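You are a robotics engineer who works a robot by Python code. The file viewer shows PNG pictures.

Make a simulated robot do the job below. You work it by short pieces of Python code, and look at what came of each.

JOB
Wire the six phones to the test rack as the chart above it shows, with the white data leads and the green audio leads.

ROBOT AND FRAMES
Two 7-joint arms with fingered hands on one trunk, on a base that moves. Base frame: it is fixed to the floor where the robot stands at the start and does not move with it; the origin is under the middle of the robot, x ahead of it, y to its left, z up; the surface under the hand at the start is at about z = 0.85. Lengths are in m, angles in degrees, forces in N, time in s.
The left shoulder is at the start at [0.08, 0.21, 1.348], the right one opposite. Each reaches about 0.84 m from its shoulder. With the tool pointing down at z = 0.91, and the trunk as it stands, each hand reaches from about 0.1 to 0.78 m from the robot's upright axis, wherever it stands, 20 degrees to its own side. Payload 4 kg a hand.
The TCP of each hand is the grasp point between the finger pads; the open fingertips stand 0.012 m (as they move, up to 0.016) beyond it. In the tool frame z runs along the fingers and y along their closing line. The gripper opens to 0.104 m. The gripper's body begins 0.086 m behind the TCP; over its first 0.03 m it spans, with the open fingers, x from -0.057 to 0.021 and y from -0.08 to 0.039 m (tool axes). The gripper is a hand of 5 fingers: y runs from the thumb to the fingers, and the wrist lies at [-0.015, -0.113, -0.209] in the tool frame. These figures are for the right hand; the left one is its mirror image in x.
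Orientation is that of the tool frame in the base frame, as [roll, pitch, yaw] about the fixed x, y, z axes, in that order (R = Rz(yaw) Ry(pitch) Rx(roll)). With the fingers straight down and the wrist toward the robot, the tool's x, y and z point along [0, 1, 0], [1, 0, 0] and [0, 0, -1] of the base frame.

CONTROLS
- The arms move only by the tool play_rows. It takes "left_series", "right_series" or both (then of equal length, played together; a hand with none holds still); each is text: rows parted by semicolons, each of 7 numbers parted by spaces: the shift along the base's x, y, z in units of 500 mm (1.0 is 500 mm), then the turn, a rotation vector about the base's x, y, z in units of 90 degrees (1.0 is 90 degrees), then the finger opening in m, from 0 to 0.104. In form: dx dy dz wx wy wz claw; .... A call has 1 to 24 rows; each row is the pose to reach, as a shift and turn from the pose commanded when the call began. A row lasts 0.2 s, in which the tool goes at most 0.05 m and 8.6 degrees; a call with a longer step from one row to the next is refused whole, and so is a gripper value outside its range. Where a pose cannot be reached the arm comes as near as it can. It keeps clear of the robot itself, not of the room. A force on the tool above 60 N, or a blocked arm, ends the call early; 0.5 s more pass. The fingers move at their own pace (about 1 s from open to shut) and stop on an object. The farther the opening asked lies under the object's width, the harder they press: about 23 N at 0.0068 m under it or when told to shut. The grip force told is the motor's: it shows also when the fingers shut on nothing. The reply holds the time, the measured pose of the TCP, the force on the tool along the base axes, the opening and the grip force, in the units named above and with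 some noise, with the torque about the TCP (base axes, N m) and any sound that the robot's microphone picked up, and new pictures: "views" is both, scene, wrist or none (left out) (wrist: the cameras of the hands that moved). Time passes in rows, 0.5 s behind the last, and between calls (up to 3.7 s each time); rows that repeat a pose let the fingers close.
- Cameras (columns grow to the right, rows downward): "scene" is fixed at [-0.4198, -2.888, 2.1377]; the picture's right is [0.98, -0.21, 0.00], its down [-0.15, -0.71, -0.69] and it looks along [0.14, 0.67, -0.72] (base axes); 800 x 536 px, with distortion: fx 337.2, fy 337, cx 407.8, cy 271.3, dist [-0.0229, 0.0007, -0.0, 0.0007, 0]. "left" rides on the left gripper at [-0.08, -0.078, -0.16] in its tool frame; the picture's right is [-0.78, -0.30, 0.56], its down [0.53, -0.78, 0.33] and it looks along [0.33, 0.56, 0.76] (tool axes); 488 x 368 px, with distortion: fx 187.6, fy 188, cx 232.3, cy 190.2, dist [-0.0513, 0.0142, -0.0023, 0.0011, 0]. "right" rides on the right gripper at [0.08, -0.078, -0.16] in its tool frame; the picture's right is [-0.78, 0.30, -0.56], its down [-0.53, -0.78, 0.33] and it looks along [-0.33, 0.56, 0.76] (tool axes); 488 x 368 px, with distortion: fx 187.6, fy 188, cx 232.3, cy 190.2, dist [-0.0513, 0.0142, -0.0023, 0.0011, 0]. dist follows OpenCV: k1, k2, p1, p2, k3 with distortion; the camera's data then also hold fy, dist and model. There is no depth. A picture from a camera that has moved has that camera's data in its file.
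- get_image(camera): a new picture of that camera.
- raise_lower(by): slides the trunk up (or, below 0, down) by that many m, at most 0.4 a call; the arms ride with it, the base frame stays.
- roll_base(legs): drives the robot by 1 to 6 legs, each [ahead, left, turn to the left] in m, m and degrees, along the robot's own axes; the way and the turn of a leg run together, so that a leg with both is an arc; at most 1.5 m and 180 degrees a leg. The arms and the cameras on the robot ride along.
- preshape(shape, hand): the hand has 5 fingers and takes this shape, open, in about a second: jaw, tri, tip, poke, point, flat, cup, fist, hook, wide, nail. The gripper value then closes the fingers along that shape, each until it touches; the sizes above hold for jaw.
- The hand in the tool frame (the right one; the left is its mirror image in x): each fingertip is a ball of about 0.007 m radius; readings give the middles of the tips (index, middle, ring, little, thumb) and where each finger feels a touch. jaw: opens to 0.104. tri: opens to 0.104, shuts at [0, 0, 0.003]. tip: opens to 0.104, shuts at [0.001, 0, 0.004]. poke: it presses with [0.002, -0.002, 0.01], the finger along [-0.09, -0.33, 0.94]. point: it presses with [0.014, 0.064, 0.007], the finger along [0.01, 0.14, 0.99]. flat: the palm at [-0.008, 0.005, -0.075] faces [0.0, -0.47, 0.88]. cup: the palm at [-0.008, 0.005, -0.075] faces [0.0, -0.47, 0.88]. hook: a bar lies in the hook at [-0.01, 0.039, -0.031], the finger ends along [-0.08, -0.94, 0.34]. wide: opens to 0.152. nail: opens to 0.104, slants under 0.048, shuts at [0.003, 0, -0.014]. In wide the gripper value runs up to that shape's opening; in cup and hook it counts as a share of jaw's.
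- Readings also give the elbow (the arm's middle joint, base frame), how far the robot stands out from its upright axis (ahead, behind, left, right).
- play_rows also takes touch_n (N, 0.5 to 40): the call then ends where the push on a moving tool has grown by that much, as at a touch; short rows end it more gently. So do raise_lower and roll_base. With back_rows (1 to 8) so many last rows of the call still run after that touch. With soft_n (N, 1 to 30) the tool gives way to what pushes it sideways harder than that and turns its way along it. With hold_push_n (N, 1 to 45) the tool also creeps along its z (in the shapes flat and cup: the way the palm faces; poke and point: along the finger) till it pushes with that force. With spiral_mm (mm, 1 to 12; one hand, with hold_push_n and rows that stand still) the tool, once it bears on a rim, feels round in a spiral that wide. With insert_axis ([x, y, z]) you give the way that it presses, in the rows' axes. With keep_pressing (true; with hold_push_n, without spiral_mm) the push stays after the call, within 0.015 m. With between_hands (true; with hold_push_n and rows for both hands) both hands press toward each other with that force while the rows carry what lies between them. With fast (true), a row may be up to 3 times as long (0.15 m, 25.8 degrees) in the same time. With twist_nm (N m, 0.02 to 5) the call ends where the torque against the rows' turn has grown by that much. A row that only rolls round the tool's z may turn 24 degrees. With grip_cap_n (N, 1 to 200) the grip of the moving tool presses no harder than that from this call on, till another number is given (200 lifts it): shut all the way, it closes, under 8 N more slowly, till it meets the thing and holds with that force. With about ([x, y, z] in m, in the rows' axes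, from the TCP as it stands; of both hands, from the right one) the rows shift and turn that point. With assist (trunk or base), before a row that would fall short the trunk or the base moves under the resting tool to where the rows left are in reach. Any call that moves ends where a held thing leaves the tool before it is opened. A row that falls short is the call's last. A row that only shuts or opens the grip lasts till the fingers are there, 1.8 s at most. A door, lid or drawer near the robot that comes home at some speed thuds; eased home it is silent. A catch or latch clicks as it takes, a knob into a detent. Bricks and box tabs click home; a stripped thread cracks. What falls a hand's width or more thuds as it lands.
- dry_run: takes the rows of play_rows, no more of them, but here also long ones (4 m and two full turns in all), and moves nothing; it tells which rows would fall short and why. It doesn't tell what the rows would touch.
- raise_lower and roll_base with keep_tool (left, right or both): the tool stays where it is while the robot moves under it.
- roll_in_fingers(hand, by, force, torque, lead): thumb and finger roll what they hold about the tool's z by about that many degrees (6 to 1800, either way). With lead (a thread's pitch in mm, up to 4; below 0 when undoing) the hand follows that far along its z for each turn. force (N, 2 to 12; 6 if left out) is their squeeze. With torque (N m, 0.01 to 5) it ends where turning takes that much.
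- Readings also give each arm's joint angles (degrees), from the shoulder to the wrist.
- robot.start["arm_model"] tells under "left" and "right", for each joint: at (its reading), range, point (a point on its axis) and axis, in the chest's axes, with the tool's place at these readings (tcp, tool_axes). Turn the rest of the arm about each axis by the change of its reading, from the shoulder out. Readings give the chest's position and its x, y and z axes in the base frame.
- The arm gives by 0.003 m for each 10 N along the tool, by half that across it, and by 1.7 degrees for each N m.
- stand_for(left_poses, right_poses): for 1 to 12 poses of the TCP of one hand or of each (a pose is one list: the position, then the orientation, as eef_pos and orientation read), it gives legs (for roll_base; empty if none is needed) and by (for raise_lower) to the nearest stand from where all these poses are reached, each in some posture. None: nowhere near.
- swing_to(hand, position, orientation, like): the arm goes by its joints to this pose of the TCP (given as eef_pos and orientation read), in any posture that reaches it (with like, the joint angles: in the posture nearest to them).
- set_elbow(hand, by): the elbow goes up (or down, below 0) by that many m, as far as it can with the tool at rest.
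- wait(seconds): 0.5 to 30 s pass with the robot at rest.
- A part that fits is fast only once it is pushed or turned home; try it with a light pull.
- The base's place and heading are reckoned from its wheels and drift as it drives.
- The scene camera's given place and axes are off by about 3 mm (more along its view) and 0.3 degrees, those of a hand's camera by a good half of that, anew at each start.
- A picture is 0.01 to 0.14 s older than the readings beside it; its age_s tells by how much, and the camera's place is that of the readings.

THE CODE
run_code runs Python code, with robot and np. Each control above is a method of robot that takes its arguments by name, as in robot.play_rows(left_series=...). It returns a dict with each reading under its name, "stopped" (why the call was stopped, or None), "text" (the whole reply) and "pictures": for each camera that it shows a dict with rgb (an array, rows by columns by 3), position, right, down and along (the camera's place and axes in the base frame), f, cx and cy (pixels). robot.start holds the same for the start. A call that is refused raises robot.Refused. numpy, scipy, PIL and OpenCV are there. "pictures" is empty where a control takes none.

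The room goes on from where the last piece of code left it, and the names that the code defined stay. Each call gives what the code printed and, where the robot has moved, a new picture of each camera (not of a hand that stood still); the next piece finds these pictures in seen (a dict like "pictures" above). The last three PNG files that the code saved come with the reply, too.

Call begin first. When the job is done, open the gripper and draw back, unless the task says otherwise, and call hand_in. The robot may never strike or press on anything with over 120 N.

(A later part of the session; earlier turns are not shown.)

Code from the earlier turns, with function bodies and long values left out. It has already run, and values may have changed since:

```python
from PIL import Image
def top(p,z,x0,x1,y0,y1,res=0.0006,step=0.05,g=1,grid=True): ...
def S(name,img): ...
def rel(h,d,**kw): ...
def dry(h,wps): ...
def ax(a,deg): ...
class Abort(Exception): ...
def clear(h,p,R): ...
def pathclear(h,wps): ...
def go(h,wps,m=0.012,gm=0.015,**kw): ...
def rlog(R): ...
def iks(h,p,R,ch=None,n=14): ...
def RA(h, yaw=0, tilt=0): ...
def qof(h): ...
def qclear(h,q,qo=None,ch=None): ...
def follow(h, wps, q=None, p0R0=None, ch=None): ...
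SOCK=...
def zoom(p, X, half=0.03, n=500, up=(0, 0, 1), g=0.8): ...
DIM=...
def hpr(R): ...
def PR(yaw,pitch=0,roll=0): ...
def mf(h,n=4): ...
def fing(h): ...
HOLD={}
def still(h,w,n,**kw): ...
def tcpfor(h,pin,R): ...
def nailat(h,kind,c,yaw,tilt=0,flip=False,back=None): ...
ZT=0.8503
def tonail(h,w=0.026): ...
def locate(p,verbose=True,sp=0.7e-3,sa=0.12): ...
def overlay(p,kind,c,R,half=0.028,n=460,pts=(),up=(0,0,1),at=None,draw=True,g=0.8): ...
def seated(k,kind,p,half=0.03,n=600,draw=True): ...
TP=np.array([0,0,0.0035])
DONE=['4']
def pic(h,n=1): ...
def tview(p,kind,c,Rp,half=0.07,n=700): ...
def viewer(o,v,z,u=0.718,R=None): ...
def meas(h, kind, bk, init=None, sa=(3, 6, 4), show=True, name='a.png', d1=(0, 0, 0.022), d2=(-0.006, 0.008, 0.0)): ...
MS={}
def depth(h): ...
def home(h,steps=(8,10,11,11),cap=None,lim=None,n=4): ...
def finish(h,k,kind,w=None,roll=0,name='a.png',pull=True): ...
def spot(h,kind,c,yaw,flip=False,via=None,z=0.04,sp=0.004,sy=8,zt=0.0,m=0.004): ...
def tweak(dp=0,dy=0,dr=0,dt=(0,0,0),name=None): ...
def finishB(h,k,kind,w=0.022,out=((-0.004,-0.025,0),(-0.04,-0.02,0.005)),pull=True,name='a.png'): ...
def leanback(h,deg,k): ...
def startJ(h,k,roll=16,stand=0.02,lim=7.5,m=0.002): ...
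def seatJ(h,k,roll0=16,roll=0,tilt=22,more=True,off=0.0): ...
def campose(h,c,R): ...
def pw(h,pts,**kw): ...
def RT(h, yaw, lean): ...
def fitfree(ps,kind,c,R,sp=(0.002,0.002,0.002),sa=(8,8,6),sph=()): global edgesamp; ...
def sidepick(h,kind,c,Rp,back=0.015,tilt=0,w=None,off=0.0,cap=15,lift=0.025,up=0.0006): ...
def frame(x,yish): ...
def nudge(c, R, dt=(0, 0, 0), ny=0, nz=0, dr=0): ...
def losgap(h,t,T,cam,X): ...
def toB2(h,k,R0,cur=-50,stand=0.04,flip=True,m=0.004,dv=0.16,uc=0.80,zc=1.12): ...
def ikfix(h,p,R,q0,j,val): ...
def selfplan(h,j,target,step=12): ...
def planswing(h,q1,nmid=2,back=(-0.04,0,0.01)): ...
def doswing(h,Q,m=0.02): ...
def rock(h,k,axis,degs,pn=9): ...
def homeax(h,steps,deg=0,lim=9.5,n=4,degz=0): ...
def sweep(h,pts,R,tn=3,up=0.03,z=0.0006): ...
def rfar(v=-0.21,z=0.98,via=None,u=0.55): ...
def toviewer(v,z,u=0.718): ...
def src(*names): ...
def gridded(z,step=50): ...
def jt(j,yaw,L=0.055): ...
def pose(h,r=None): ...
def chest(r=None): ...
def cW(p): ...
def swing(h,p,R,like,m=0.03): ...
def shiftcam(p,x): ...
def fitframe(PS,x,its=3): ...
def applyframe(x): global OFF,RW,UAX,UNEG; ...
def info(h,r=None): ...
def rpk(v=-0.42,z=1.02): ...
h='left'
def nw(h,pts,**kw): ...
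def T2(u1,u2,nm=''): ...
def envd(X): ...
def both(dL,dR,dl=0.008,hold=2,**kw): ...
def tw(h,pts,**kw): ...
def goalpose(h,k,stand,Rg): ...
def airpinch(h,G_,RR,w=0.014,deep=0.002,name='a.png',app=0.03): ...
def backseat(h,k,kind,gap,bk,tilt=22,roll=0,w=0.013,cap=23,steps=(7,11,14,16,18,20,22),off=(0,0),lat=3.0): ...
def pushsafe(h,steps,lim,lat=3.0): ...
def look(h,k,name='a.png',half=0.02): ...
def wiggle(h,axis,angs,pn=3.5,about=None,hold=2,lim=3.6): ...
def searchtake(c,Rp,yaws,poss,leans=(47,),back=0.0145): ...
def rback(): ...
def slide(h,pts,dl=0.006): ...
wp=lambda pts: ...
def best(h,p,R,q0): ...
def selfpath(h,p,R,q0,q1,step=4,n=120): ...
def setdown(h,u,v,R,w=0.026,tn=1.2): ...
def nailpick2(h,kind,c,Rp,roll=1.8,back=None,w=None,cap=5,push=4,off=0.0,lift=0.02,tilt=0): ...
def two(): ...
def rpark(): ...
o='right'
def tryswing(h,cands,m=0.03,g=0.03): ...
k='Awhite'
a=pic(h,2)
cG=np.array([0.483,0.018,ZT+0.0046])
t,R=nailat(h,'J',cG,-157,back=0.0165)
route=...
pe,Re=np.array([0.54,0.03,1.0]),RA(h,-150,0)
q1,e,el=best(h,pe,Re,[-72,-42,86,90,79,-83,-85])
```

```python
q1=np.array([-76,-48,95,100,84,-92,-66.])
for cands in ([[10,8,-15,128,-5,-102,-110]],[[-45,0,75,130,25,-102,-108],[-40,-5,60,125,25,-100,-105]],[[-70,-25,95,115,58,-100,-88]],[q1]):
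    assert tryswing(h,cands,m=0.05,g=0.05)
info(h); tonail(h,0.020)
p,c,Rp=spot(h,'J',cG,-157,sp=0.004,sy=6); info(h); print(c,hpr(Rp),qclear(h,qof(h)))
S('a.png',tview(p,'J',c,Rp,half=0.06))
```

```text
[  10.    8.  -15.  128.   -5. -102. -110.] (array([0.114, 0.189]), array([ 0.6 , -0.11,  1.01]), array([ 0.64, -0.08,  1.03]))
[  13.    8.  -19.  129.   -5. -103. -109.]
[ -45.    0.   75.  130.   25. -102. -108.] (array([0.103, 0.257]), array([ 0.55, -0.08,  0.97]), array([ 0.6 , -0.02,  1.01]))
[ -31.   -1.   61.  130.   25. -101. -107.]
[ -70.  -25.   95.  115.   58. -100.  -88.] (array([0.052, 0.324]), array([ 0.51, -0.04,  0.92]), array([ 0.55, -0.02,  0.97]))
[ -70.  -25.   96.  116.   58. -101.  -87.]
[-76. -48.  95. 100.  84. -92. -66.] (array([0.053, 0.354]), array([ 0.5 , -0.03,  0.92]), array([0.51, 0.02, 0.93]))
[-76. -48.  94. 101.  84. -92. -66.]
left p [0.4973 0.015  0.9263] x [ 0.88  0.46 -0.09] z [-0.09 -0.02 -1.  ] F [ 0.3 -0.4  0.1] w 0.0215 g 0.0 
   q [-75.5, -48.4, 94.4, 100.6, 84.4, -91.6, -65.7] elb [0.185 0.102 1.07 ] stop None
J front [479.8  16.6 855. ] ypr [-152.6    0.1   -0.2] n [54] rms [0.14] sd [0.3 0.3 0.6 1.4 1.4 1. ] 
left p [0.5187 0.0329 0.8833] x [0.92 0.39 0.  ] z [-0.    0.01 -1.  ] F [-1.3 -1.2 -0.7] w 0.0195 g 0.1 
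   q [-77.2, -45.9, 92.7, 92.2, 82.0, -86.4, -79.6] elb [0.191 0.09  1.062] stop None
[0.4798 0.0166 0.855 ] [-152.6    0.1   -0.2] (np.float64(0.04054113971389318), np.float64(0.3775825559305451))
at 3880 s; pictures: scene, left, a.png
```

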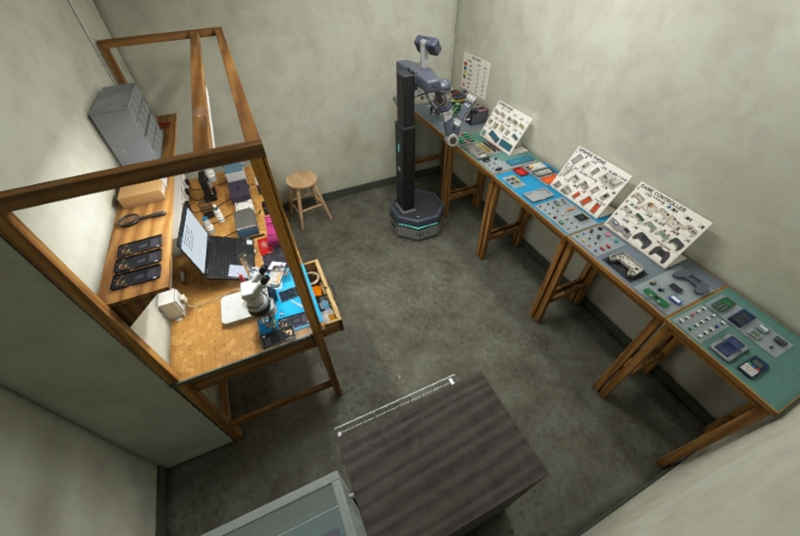

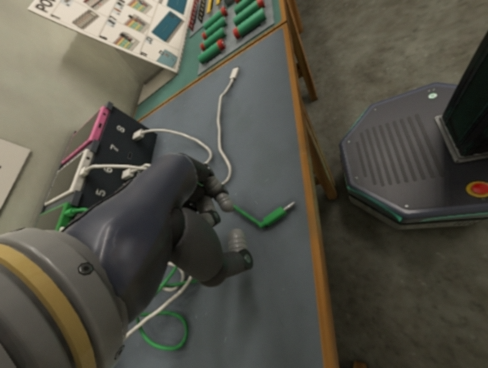

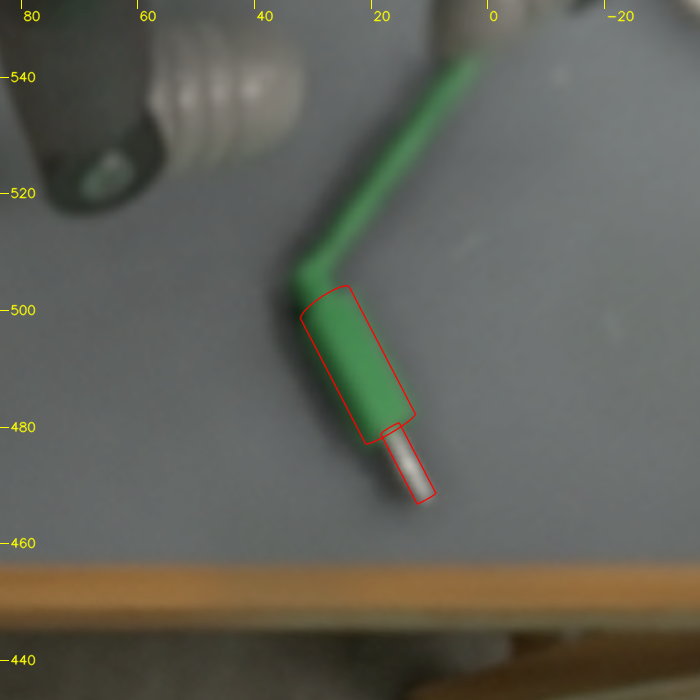

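```python
nailpick2(h,'J',c+[-0.0002,0.0005,0],Rp,back=0.0165,roll=1.5,push=4); still(h,0.0,2,grip_cap_n=8); fing(h)
a=pic(h,2); t1,T1=pose(h); S('b.png',overlay(a,'J',t1+T1@HOLD[h][1],T1@HOLD[h][2],0.03,500))
nw(h,[([0.505,0.025,0.905],RA(h,-135,0)),([0.52,0.02,0.93],RA(h,-110,0))],dl=0.012,da=5,chunk=8,hold=1); fing(h); info(h)
b=pic('right',2); S('a.png',zoom(b,[0.60,-0.03,0.88],0.13,700)['rgb'])
```

```text
STOPPED stopped in row 11 (left hand): the force on the tool changed by as much as was asked; the commanded pose now lies on the row's line, as far along as the tool got
touch at [ 2.3 -0.7  0.9]
None [ 2.2 -0.6  0.6] [-0.37, 0.3, 4.04]
  w 0.0191 g 0.0 idx [ -3.3  17.1 -13.5] th [ -2.2 -18.3 -15. ] touch [[-0.0053, 0.0118, -0.0068], None, None, None, [-0.0006, -0.0179, -0.0083]]
None [ 2.1 -0.5  0.2] [0.19, 0.04, 3.79]
  w 0.0063 g 4.8 idx [ -4.3   7.5 -13.7] th [ -2.9 -12.9 -16.6] touch [[-0.0054, 0.0077, -0.0102], None, None, None, [-0.0034, -0.0067, -0.0144]]
  w 0.0037 g 4.8 idx [ -4.2   8.1 -12.9] th [ -3.4 -12.  -14.9] touch [[-0.0022, 0.0026, -0.0121], None, None, None, [-0.0028, -0.0061, -0.0133]]
  w 0.0039 g 7.4 idx [ -3.4   6.6 -12.8] th [ -3.3 -11.1 -15.5] touch [[-0.002, 0.0017, -0.0097], None, None, None, [-0.0026, -0.0057, -0.0123]]
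  w 0.0036 g 8.3 idx [ -3.4   6.6 -12.8] th [ -3.3 -11.1 -15.5] touch [[-0.0017, 0.0025, -0.0095], None, None, None, [-0.0021, -0.0053, -0.0123]]
left p [0.5239 0.0214 0.9157] x [0.34 0.94 0.  ] z [ 0. -0. -1.] F [-0.2  0.2 -0.1] w 0.0036 g 8.3 
   q [-54.0, -33.2, 83.1, 115.1, 55.8, -76.1, -34.8] elb [0.144 0.009 1.021] stop None
at 3891 s; pictures: scene, left, b.png, a.png
```

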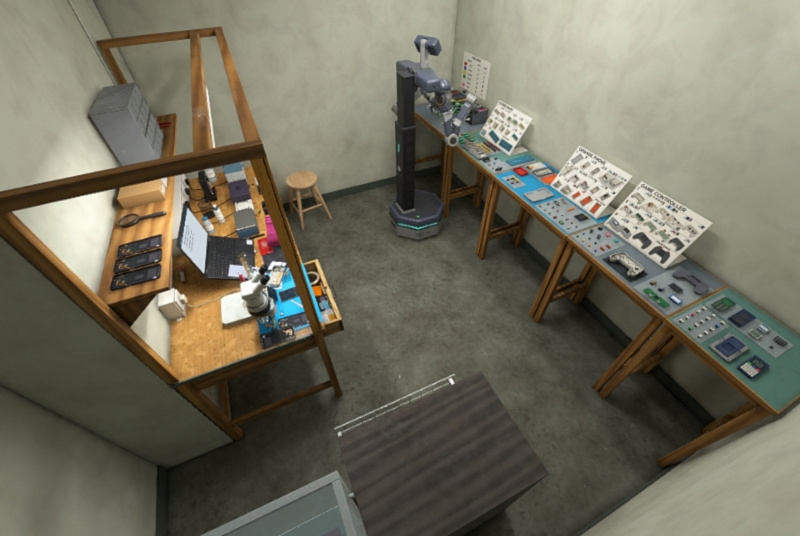

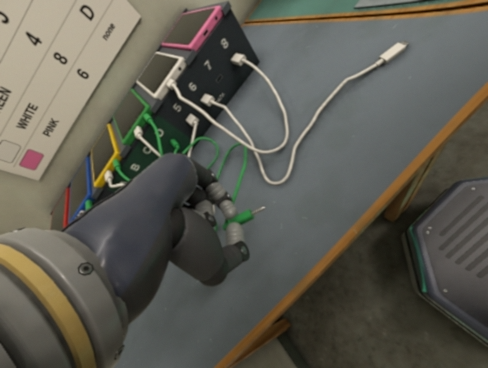

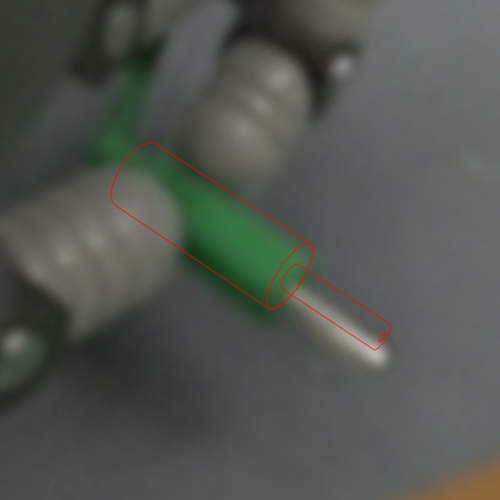

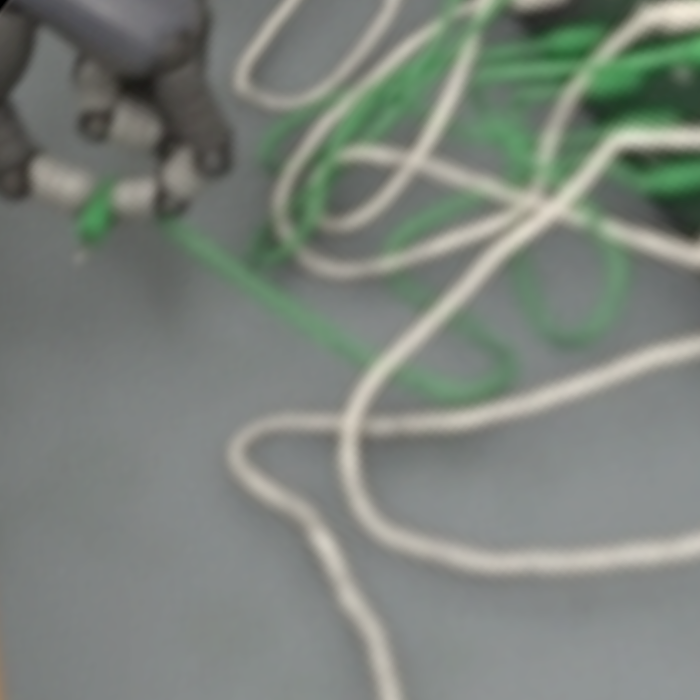

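```python
pts=[([0.54,-0.01,0.97],RA(h,-80,0)),([0.60,-0.07,0.99],RA(h,-38,3)),([0.66,-0.095,0.99],RA(h,-10,5)),([0.692,-0.095,0.985],RA(h,0,6))]
wps=[(tcpfor(h,p_,R_),R_) for p_,R_ in pts]; print(follow(h,wps),dry(h,wps)[:40],pathclear(h,wps))
go('right',[([0.55,-0.50,1.08],RA('right',100,40))],m=0.01,chunk=8)
nw(h,pts[:2],dl=0.012,da=5,chunk=8,hold=1); fing(h); info(h); print(qclear(h,qof(h)))
nw(h,pts[2:],dl=0.012,da=5,chunk=8,hold=1); fing(h); info(h); print(qclear(h,qof(h)))
```

```text
(array([-49.4239,  50.0768,  61.0645,  84.0837, -78.4434, -90.3659,  70.48  ]), np.float64(18.345828249966445)) every row is in reach
left fingertips at ((np.float64(0.068), np.int64(0), 'rack'), np.float64(0.198))
  w 0.0034 g 7.6 idx [ -5.5   7.4 -13.2] th [ -4.  -12.5 -13.8] touch [[-0.0038, 0.0027, -0.0102], None, None, None, [-0.0042, -0.0073, -0.0127]]
left p [ 0.5968 -0.0663  0.9744] x [-0.79  0.61 -0.05] z [ 0.04 -0.03 -1.  ] F [ 0.5  0.1 -0.5] w 0.0034 g 7.6 
   q [-64.4, 24.3, 69.3, 120.1, -45.2, -91.9, 27.3] elb [ 0.289 -0.231  0.995] stop None
(np.float64(0.1321005027938602), np.float64(0.25867982806008216))
  w 0.0034 g 8.5 idx [ -5.5   7.4 -13.2] th [ -4.  -12.5 -13.8] touch [[-0.0033, 0.0019, -0.0096], None, None, None, [-0.0026, -0.0063, -0.0123]]
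left p [ 0.6909 -0.0938  0.9713] x [-0.99  0.   -0.11] z [ 0.11 -0.01 -0.99] F [-0.7  0.9  0.4] w 0.0034 g 8.5 
   q [-48.9, 48.7, 59.0, 85.2, -76.6, -92.0, 70.1] elb [ 0.385 -0.29   1.066] stop None
(np.float64(0.06953352865416138), np.float64(0.1780168228313256))
at 3900 s; pictures: scene, right, left
```

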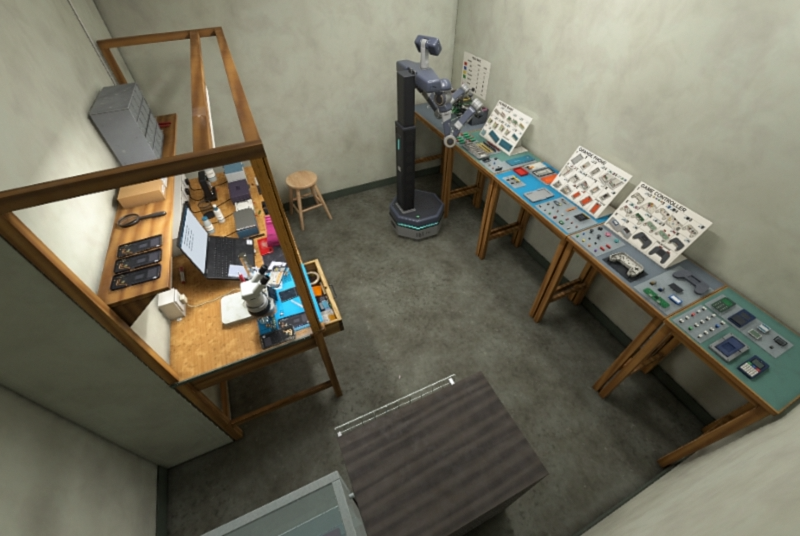

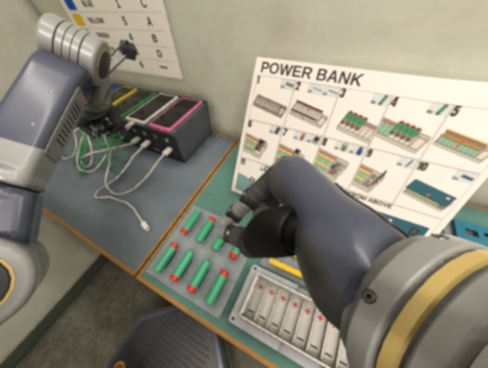

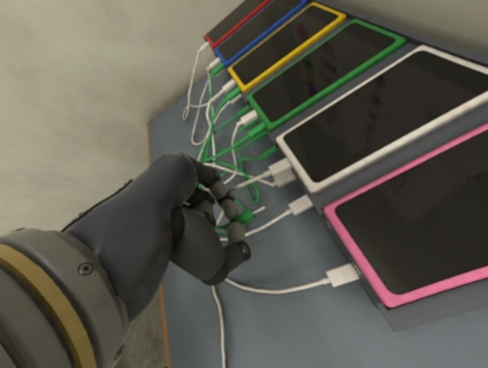

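```python
toviewer(-0.095-0.185,0.975)
c,R=meas(h,'J',0.018,sa=(1,8,8)); fing(h)
```

```text
arms [0.033 0.029]
locate left 0 70 shift [ 0.2  -1.28  0.85] rot [0.01 0.05 0.01] med 0.14
locate right 3 0 shift [ 1.04 -0.47 -0.67] rot [-0.05  0.06  0.02] med 0.38
J tip [727.2 -95.1 979.1] hpr [-0.6 -3.6  0.2] sd [0.1  0.17 0.08 0.88 0.36 0.72] noise [5.6, 3.0] {}
  rel. to pinch (mm) [19.8  0.1 -5.4] in hand [-0.3 -9.6  0.5] cam-read [ 0.  -1.5  0.8]
  w 0.0021 g 8.1 idx [ -4.    6.9 -12.9] th [ -2.8 -11.3 -14.6] touch [[-0.0011, 0.0018, -0.0094], None, None, None, [-0.0029, -0.0059, -0.0115]]
at 3909 s; pictures: scene, right, a.png
```

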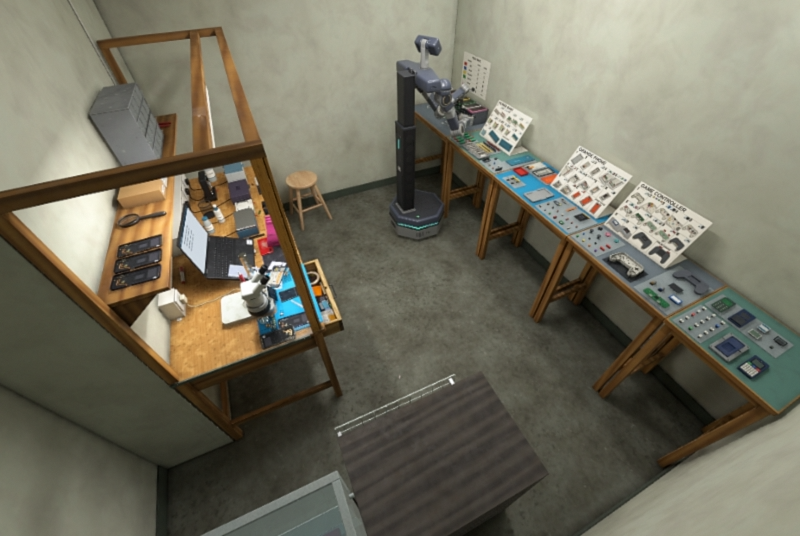

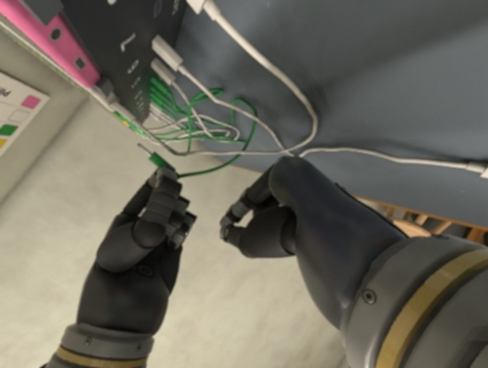

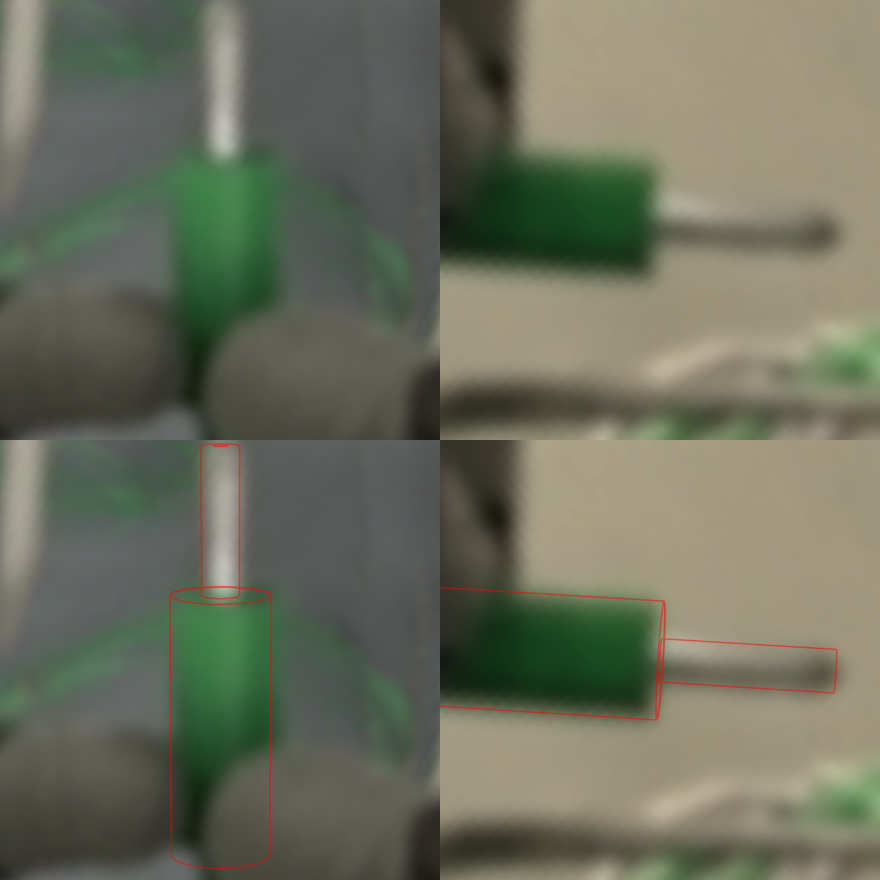

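```python
tweak(dt=(0,-0.35,0),dp=-0.5)
pv,Rv=viewer('right',-0.365,0.975,0.712); go('right',[(pv,Rv)],m=0.008,gm=0.008,chunk=8,hold=1)
tg,Tg=goalpose(h,k,-0.008,PR(0.1,0,26)); q,mm=follow(h,[(tg,Tg)]); print(q.round(0),mm,qclear(h,q),clear(h,tg,Tg))
D=startJ(h,k,roll=26); info(h)
```

```text
[-43.  45.  48.  62. -94. -86.  93.] 25.66909475907218 (np.float64(0.01430028121481742), np.float64(0.018261580060000462)) (np.float64(0.014), np.int64(3), 'rack')
tip error [ 0.7 -0.2 -0.4] hpr [ 0.1  0.3 -0.1] hand [-4.   9.5 25.6] own shift [(np.float64(-0.0), np.float64(-0.4), 0.96), (np.float64(-0.8), np.float64(-0.1), 0.92)]
  w 0.0021 g 8.1 idx [ -4.    6.9 -12.9] th [ -2.8 -11.3 -14.6] touch [[-0.0008, 0.0023, -0.0088], None, None, None, [-0.0021, -0.0059, -0.0111]]
before [-4.9  1.2  0.2]
touch [ 5.   0.7 -0. ] {}
push [6.1 0.  0.1] [-2.1  0.2  0.3] {}
  w 0.0028 g 7.6 idx [ -3.7   6.7 -14.4] th [ -2.3 -11.8 -14.2] touch [[-0.0012, 0.0019, -0.0104], None, None, None, [0.0, -0.0061, -0.0098]]
4.5 None [ 6.7  0.2 -0.1] [-3.  -0.2  0.2] {}
  w 0.0028 g 8.3 idx [ -3.7   6.7 -14.4] th [ -2.3 -11.8 -14.2] touch [[-0.0009, 0.002, -0.0103], None, None, None, [-0.0011, -0.0064, -0.0105]]
depth [ 6.7  0.2 -0.1] (np.float64(0.016), np.int64(3), 'rack')
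left p [ 0.7403 -0.0785  0.954 ] x [-0.98  0.07 -0.17] z [ 0.18  0.42 -0.89] F [-3.2  0.6 -1.6] w 0.0028 g 8.3 
   q [-44.1, 44.2, 48.6, 63.2, -94.3, -86.4, 93.3] elb [ 0.389 -0.268  1.045] stop None
at 3920 s; pictures: scene, right, left, a.png
```

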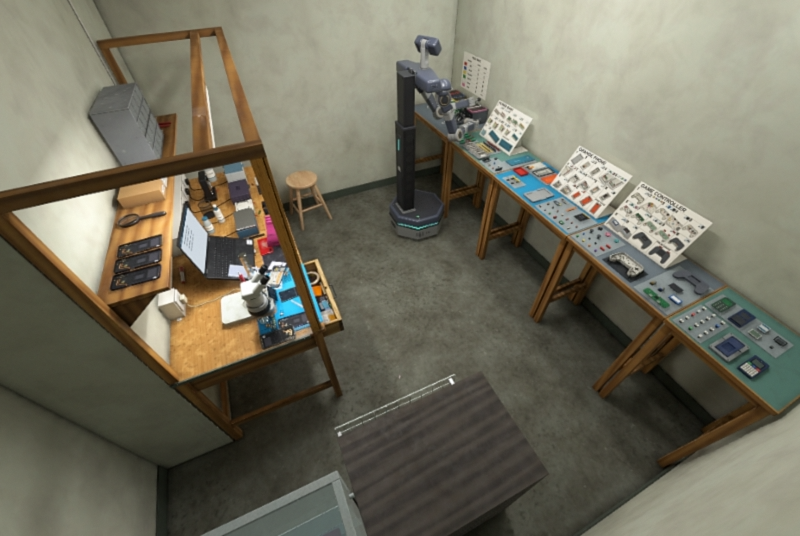

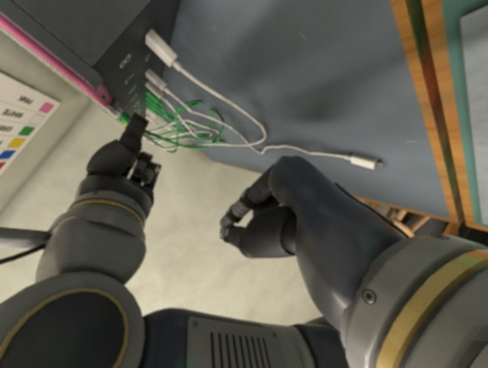

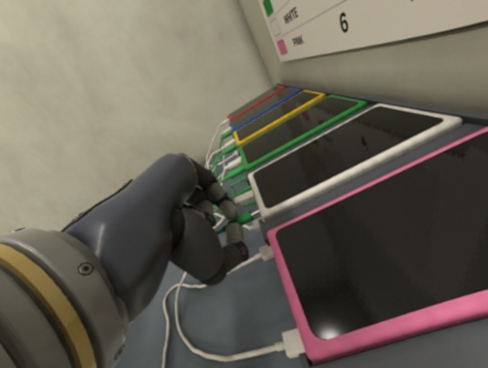

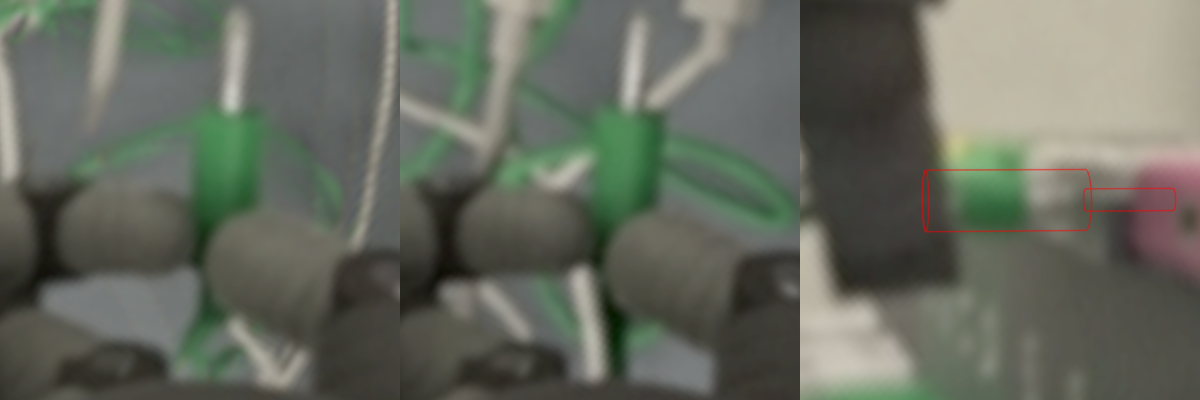

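```python
pv,Rv=viewer('right',-0.43,0.972,0.70); go('right',[(pv,Rv)],m=0.008,gm=0.008,chunk=8,hold=1)
R=ax([1,0,0],30)@RA(h,0,22); q,mm=follow(h,[(SOCK[k]-[0.05,0.02,-0.05]-R@TP,R),(SOCK[k]-[0.02,0,0]-R@TP,R)]); print(q.round(0),mm,qclear(h,q))
home(h,steps=(5,5.5),lim=8.3,n=3)
ok=seatJ(h,k,26,roll=30,tilt=22,more=depth(h)[0]<8.0); print(ok); info(h)
```

```text
[-48.  37.  46.  69. -95. -80. 100.] 28.97967610413619 (np.float64(0.013975796604711842), np.float64(-0.008734101656022987))
5 None [ 8.3  0.5 -0. ] [-2.3 -0.   0.4] {}
  w 0.0028 g 7.5 idx [ -3.7   6.7 -14.4] th [ -2.6 -11.5 -14.8] touch [[-0.0015, 0.0022, -0.0099], None, None, None, [-0.0003, -0.0055, -0.0101]]
F [1.28 0.12 0.06]
  w 0.0151 g 0.0 idx [ -2.2  14.7 -13.5] th [ -1.6 -16.1 -15.4] touch None
hand error [ 0.6 -0.8 -0.6]
  w 0.0002 g 5.1 idx [-1.2  9.9  5.2] th [-0.1 -8.4  4.2] touch [[-0.001, 0.0053, 0.0058], None, None, None, [-0.0001, -0.0042, 0.0051]]
  w 0.0002 g 22.7 idx [-0.9  9.2  4.7] th [ 0.5 -8.2  3.6] touch [[-0.0015, 0.0056, 0.0055], None, None, None, [-0.0004, -0.0032, 0.0046]]
7 None [-0.2 -0.6  1.3] [-3.   0.   0.8] {}
11 None [1.1 0.4 0.8] [-8.  -0.6  1.6] {}
13 None [2.9 0.4 0.9] [-11.4  -1.9   1.8] {}
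14 None [3.  0.3 1.2] [-12.9  -1.9   1.9] {}
15 None [3.1 0.  1.1] [-14.2  -2.2   1.4] {}
16 None [ 9.  -1.8  5.1] [-8.1 -2.8  5.2] {}
17 None [14.7 -4.1  5. ] [-7.5 -4.7  8.3] {}
  w 0.0002 g 10.4 idx [-0.8  7.1  3.4] th [-2.3 -3.1  1.8] touch None
False
left p [ 0.7585 -0.0892  0.9704] x [-0.92  0.19 -0.33] z [ 0.39  0.46 -0.8 ] F [-6.1 -4.6  8.6] w 0.0002 g 10.4 
   q [-46.1, 39.3, 44.5, 66.1, -95.3, -80.4, 101.0] elb [ 0.371 -0.254  1.03 ] stop None
at 3948 s; pictures: scene, right, left, a.png
```

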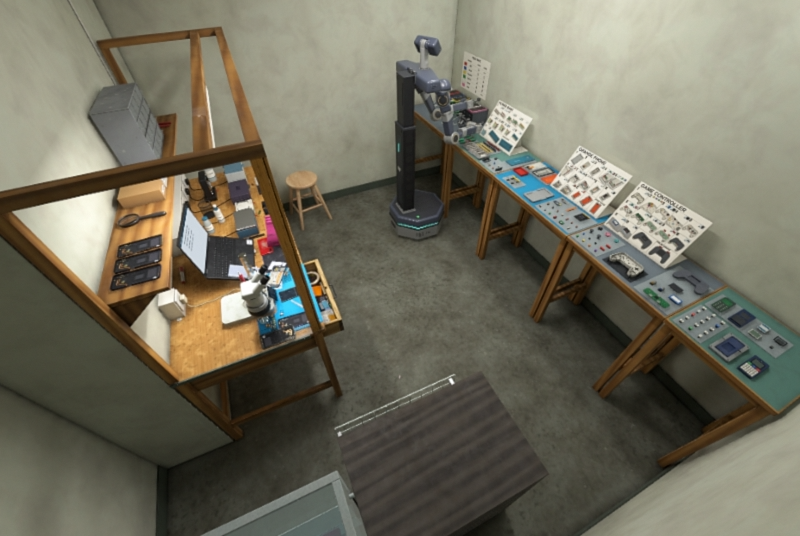

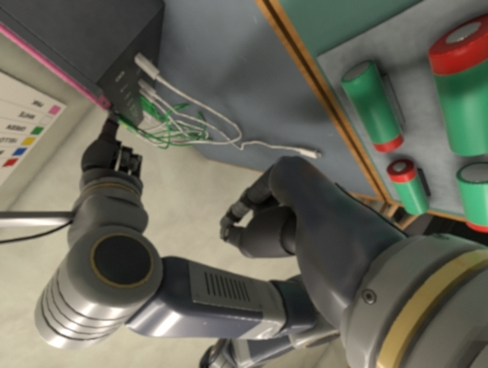

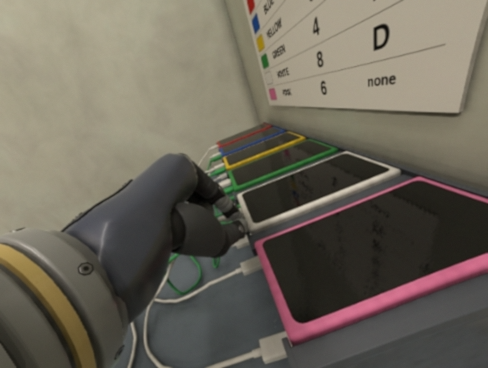

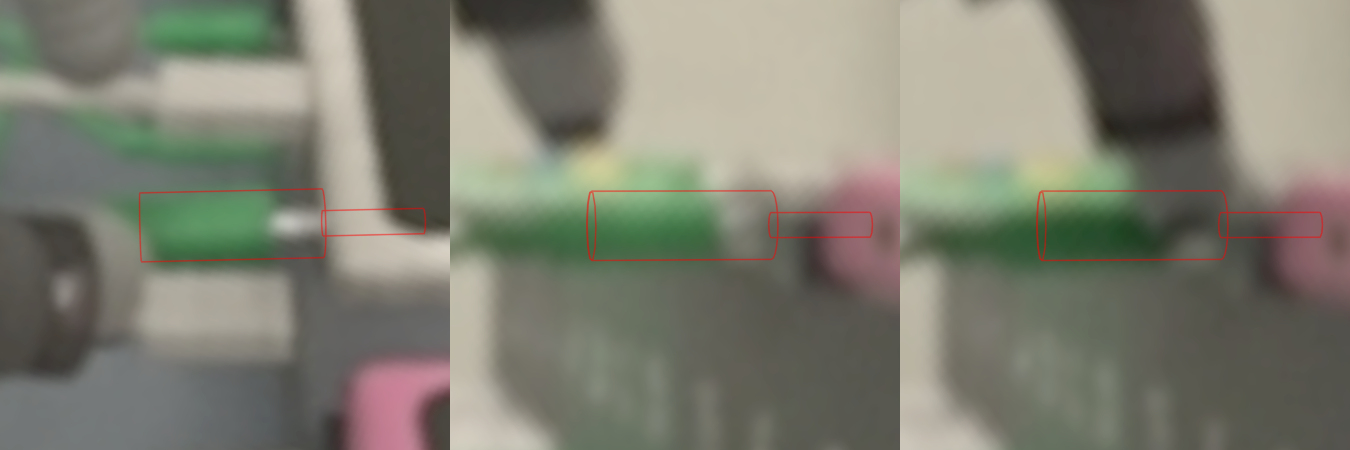

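```python
up=ax([1,0,0],30)@np.array([0,0,1.])
rel(h,up*0.006+[-0.003,0,0],dl=0.003,hold=1); print(mf(h,3)); still(h,0.014,2); rel(h,up*0.018+[-0.02,0,0],dl=0.008,hold=2); print(mf(h,3),qclear(h,qof(h)))
a=locate(pic(h,3),False); b=locate(pic('right',3),False); S('a.png',np.hstack([seated(k,'J',x,0.025,450,d) for x,d in ((a,False),(a,True),(b,True))]))
```

```text
[-3.02 -1.14  1.51]
[-0.24  0.14  0.01] (np.float64(0.019222912301565902), np.float64(0.010135340342193641))
at 3954 s; pictures: scene, left, a.png
```

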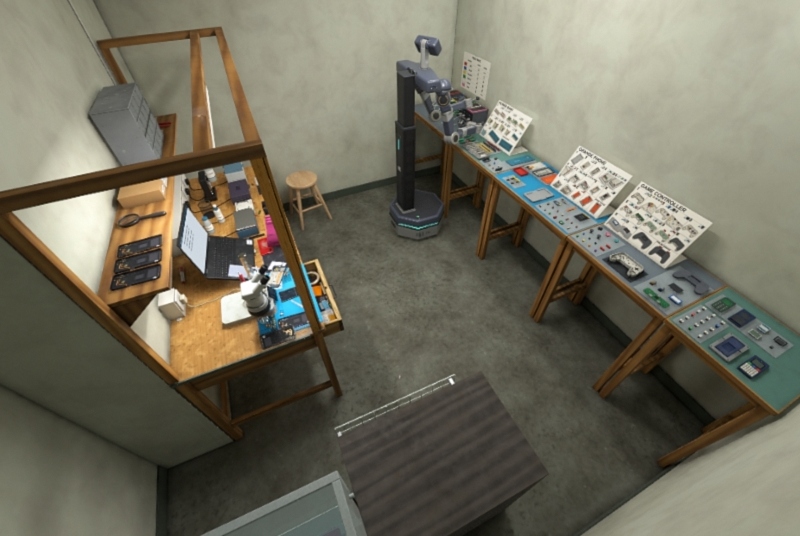

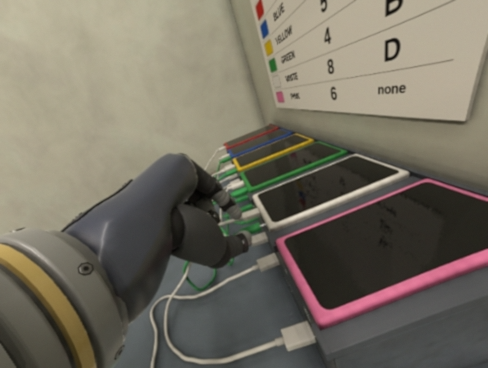

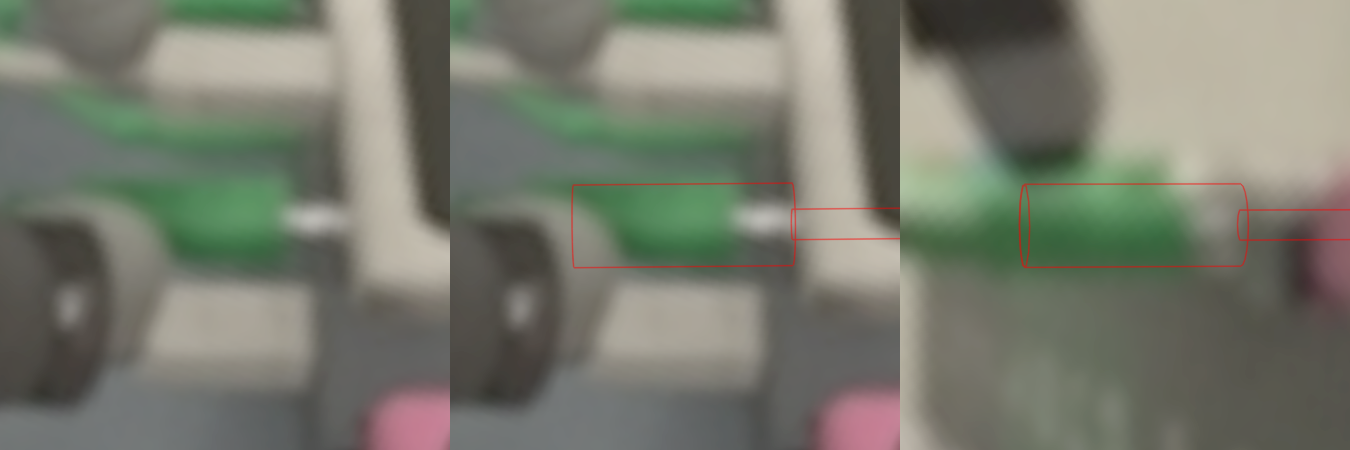

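```python
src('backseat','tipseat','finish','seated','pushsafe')
print(k,h,o,DONE)
info('left');info('right')
```

```text
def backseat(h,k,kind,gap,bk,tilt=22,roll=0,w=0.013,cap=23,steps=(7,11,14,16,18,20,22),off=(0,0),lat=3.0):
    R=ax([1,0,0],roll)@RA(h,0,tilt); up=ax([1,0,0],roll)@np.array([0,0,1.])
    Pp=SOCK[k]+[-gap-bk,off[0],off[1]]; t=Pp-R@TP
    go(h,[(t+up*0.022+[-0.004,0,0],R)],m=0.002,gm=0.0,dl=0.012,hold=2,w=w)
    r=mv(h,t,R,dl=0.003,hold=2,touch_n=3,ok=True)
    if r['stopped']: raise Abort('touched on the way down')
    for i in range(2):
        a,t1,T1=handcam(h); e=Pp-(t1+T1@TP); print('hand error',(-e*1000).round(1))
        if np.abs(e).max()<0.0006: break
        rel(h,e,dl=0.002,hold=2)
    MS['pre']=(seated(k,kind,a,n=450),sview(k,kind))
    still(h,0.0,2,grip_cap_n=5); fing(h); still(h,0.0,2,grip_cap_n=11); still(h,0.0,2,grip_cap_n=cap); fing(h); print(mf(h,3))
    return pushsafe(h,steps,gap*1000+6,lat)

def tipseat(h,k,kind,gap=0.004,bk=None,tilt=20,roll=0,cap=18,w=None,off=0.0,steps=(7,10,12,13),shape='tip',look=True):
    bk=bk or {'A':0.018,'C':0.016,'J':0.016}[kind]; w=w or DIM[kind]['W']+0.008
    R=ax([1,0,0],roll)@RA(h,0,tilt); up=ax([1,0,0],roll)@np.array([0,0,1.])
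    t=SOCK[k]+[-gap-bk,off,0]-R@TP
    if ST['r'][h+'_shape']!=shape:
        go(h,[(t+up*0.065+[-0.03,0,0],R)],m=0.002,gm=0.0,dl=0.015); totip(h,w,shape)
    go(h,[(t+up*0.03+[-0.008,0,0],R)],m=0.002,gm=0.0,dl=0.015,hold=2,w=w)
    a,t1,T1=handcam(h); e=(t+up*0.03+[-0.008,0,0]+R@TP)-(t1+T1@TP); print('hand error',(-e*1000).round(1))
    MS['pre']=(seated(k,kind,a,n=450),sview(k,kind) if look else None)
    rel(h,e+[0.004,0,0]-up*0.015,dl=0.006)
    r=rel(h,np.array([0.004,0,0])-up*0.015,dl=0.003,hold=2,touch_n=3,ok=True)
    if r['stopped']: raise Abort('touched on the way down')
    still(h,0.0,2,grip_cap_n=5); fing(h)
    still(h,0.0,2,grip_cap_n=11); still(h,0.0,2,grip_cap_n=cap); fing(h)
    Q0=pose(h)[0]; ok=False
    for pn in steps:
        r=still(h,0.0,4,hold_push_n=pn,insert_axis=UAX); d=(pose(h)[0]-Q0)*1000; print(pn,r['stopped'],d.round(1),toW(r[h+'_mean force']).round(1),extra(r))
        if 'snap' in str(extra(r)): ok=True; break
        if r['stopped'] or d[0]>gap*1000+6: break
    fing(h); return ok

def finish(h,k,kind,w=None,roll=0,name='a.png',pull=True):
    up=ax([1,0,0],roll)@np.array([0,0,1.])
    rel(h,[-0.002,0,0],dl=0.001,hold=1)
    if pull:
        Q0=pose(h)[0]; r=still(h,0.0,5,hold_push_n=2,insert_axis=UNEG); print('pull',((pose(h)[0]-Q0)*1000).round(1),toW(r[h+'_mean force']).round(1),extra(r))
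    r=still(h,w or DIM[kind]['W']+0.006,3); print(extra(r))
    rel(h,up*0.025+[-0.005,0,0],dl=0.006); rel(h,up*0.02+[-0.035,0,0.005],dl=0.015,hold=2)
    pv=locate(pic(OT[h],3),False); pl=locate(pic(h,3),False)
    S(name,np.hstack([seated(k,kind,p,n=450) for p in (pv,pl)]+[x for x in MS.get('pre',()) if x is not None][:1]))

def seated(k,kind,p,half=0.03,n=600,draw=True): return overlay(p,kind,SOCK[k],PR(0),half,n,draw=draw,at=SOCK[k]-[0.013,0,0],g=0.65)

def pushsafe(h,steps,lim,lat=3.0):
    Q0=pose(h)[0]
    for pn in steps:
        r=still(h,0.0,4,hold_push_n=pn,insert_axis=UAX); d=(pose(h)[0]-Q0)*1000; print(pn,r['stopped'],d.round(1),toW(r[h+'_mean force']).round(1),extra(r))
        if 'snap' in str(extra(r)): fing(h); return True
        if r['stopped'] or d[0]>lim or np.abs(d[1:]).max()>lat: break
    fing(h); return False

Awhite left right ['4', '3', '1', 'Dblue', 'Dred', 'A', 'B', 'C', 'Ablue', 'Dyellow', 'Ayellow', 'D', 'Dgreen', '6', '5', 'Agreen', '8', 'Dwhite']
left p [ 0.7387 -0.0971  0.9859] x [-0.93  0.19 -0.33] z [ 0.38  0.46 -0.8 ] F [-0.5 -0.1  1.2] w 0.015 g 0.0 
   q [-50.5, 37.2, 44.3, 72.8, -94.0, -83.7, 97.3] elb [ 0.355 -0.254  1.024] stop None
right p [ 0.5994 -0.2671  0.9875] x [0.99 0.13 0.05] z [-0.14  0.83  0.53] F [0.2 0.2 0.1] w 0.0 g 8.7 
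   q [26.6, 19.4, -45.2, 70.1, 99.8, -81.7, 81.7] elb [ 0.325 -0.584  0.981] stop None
at 3954 s; pictures: none, as the robot has not moved
```

```python
pv=locate(pic('right',3),False); pl=locate(pic('left',3),False)
S('a.png',np.hstack([seated(k,'J',p,n=600) for p in (pv,pl)]))
print(SOCK[k],DIM['J'],TP)
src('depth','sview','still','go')
```

```text
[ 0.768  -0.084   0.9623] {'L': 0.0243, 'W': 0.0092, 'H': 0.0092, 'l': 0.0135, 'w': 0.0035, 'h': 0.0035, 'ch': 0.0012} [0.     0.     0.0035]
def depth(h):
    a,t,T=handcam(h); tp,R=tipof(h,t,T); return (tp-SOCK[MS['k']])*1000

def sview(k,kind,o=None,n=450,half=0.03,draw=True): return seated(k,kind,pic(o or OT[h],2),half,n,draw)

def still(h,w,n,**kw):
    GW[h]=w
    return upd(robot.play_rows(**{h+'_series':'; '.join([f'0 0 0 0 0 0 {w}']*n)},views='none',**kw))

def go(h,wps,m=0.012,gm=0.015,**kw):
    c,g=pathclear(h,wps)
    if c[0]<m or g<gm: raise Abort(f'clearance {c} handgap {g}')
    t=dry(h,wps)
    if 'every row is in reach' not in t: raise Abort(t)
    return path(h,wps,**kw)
at 3954 s; pictures: a.png
```

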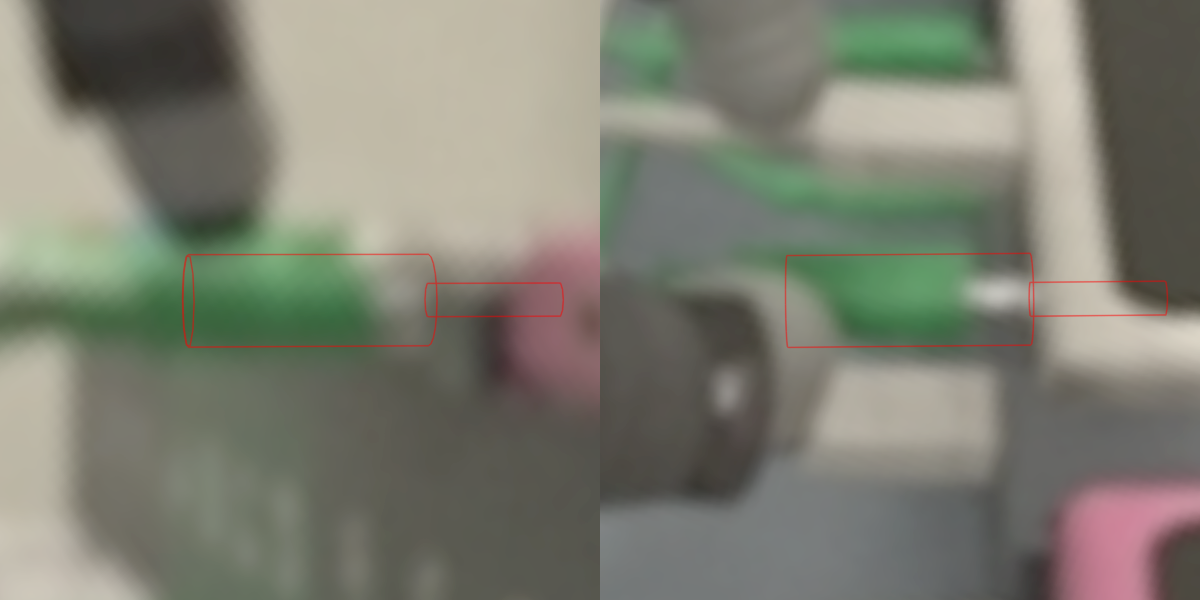

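```python
try:
    ok=backseat(h,k,'J',0.0064,0.029,roll=30,off=(0.0005,-0.001),steps=(7,11,14,16,18,20))
    print(ok)
except Abort as e: print('ABORT',e)
pv=locate(pic('right',3),False); pl=locate(pic('left',3),False)
S('a.png',np.hstack([seated(k,'J',p,n=500) for p in (pv,pl)]+[np.array(Image.fromarray(MS['pre'][0]).resize((500,500)))]))
```

```text
hand error [-1.8  1.   0.8]
hand error [0.4 0.2 0.1]
  w 0.0 g 2.9 idx [-0.5  5.9  4.2] th [-0.6 -8.7  3. ] touch [[-0.0054, 0.0028, 0.0056], None, None, None, [-0.006, -0.006, 0.0054]]
  w 0.0 g 23.5 idx [-1.5  1.2  2.6] th [ 0.6 -3.8  2.8] touch None
[-2.59 -0.08  1.04]
7 None [ 0.6  0.6 -0.3] [-4.  -0.4  1.5] {}
11 None [0.1 1.6 0.3] [-8.2 -0.3  1.1] {}
14 None [3.1 1.7 0.4] [-11.6  -0.7   1.3] {}
16 None [ 7.2  2.6 -0.7] [-9.5 -1.1  1. ] {'heard': 'snap'}
  w 0.0 g 22.9 idx [-1.5  1.2  2.6] th [ 0.6 -3.8  2.8] touch [[-0.0037, 0.0001, 0.0036], None, None, None, None]
True
at 3965 s; pictures: scene, left, a.png
```

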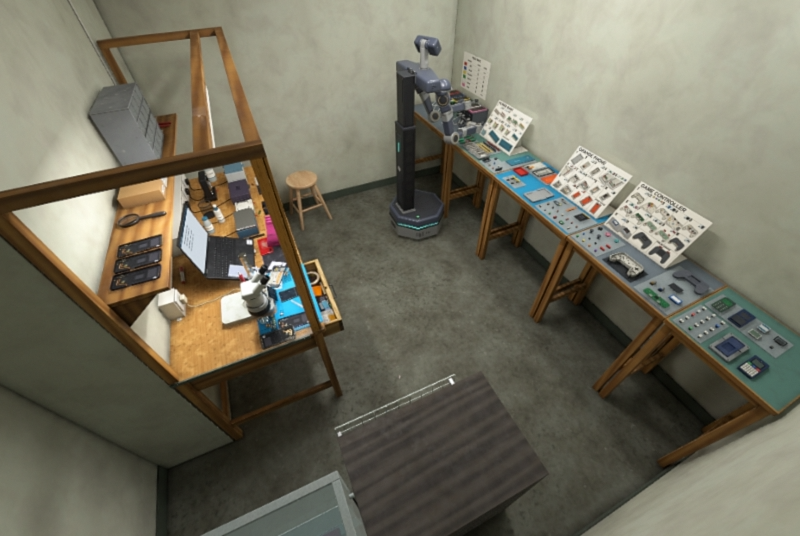

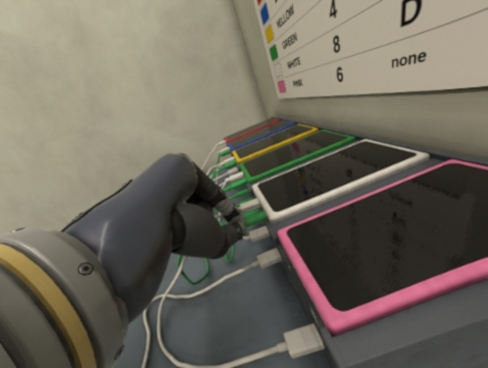

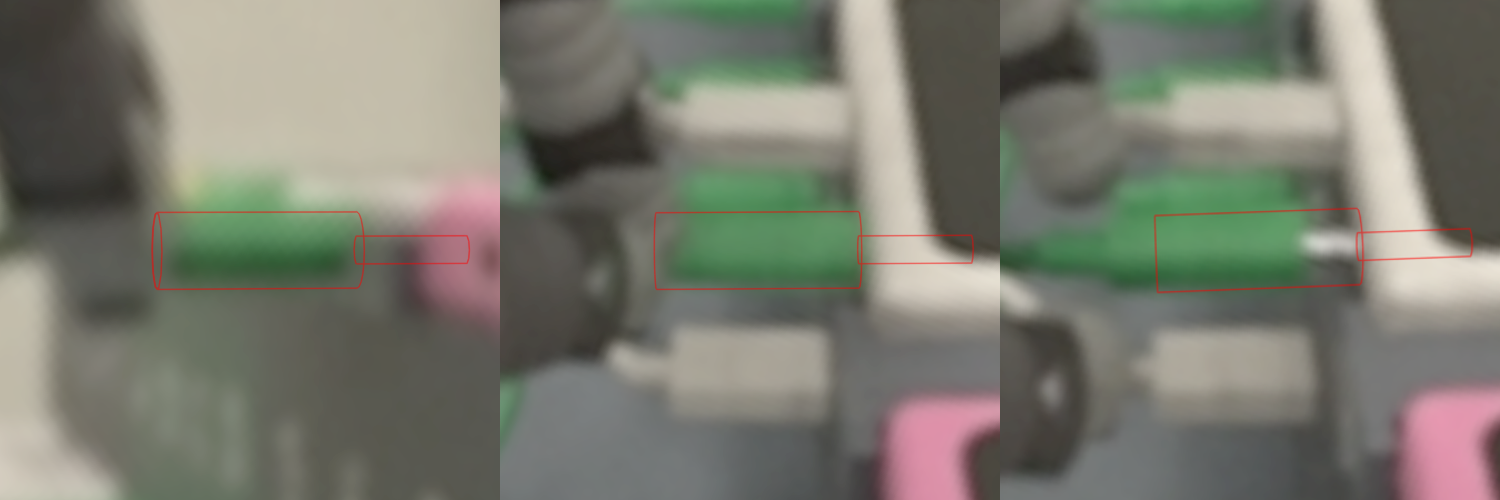

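```python
finish(h,k,'J',w=0.018,roll=30,pull=False)
DONE.append(k); print(DONE); info(h)
```

```text
{}
['4', '3', '1', 'Dblue', 'Dred', 'A', 'B', 'C', 'Ablue', 'Dyellow', 'Ayellow', 'D', 'Dgreen', '6', '5', 'Agreen', '8', 'Dwhite', 'Awhite']
left p [ 0.7    -0.1078  1.0074] x [-0.93  0.18 -0.31] z [ 0.36  0.47 -0.8 ] F [-0.2 -0.4  0.2] w 0.0177 g 0.0 
   q [-56.1, 33.4, 42.8, 82.2, -92.4, -90.1, 92.0] elb [ 0.331 -0.252  1.011] stop None
at 3972 s; pictures: scene, left, a.png
```

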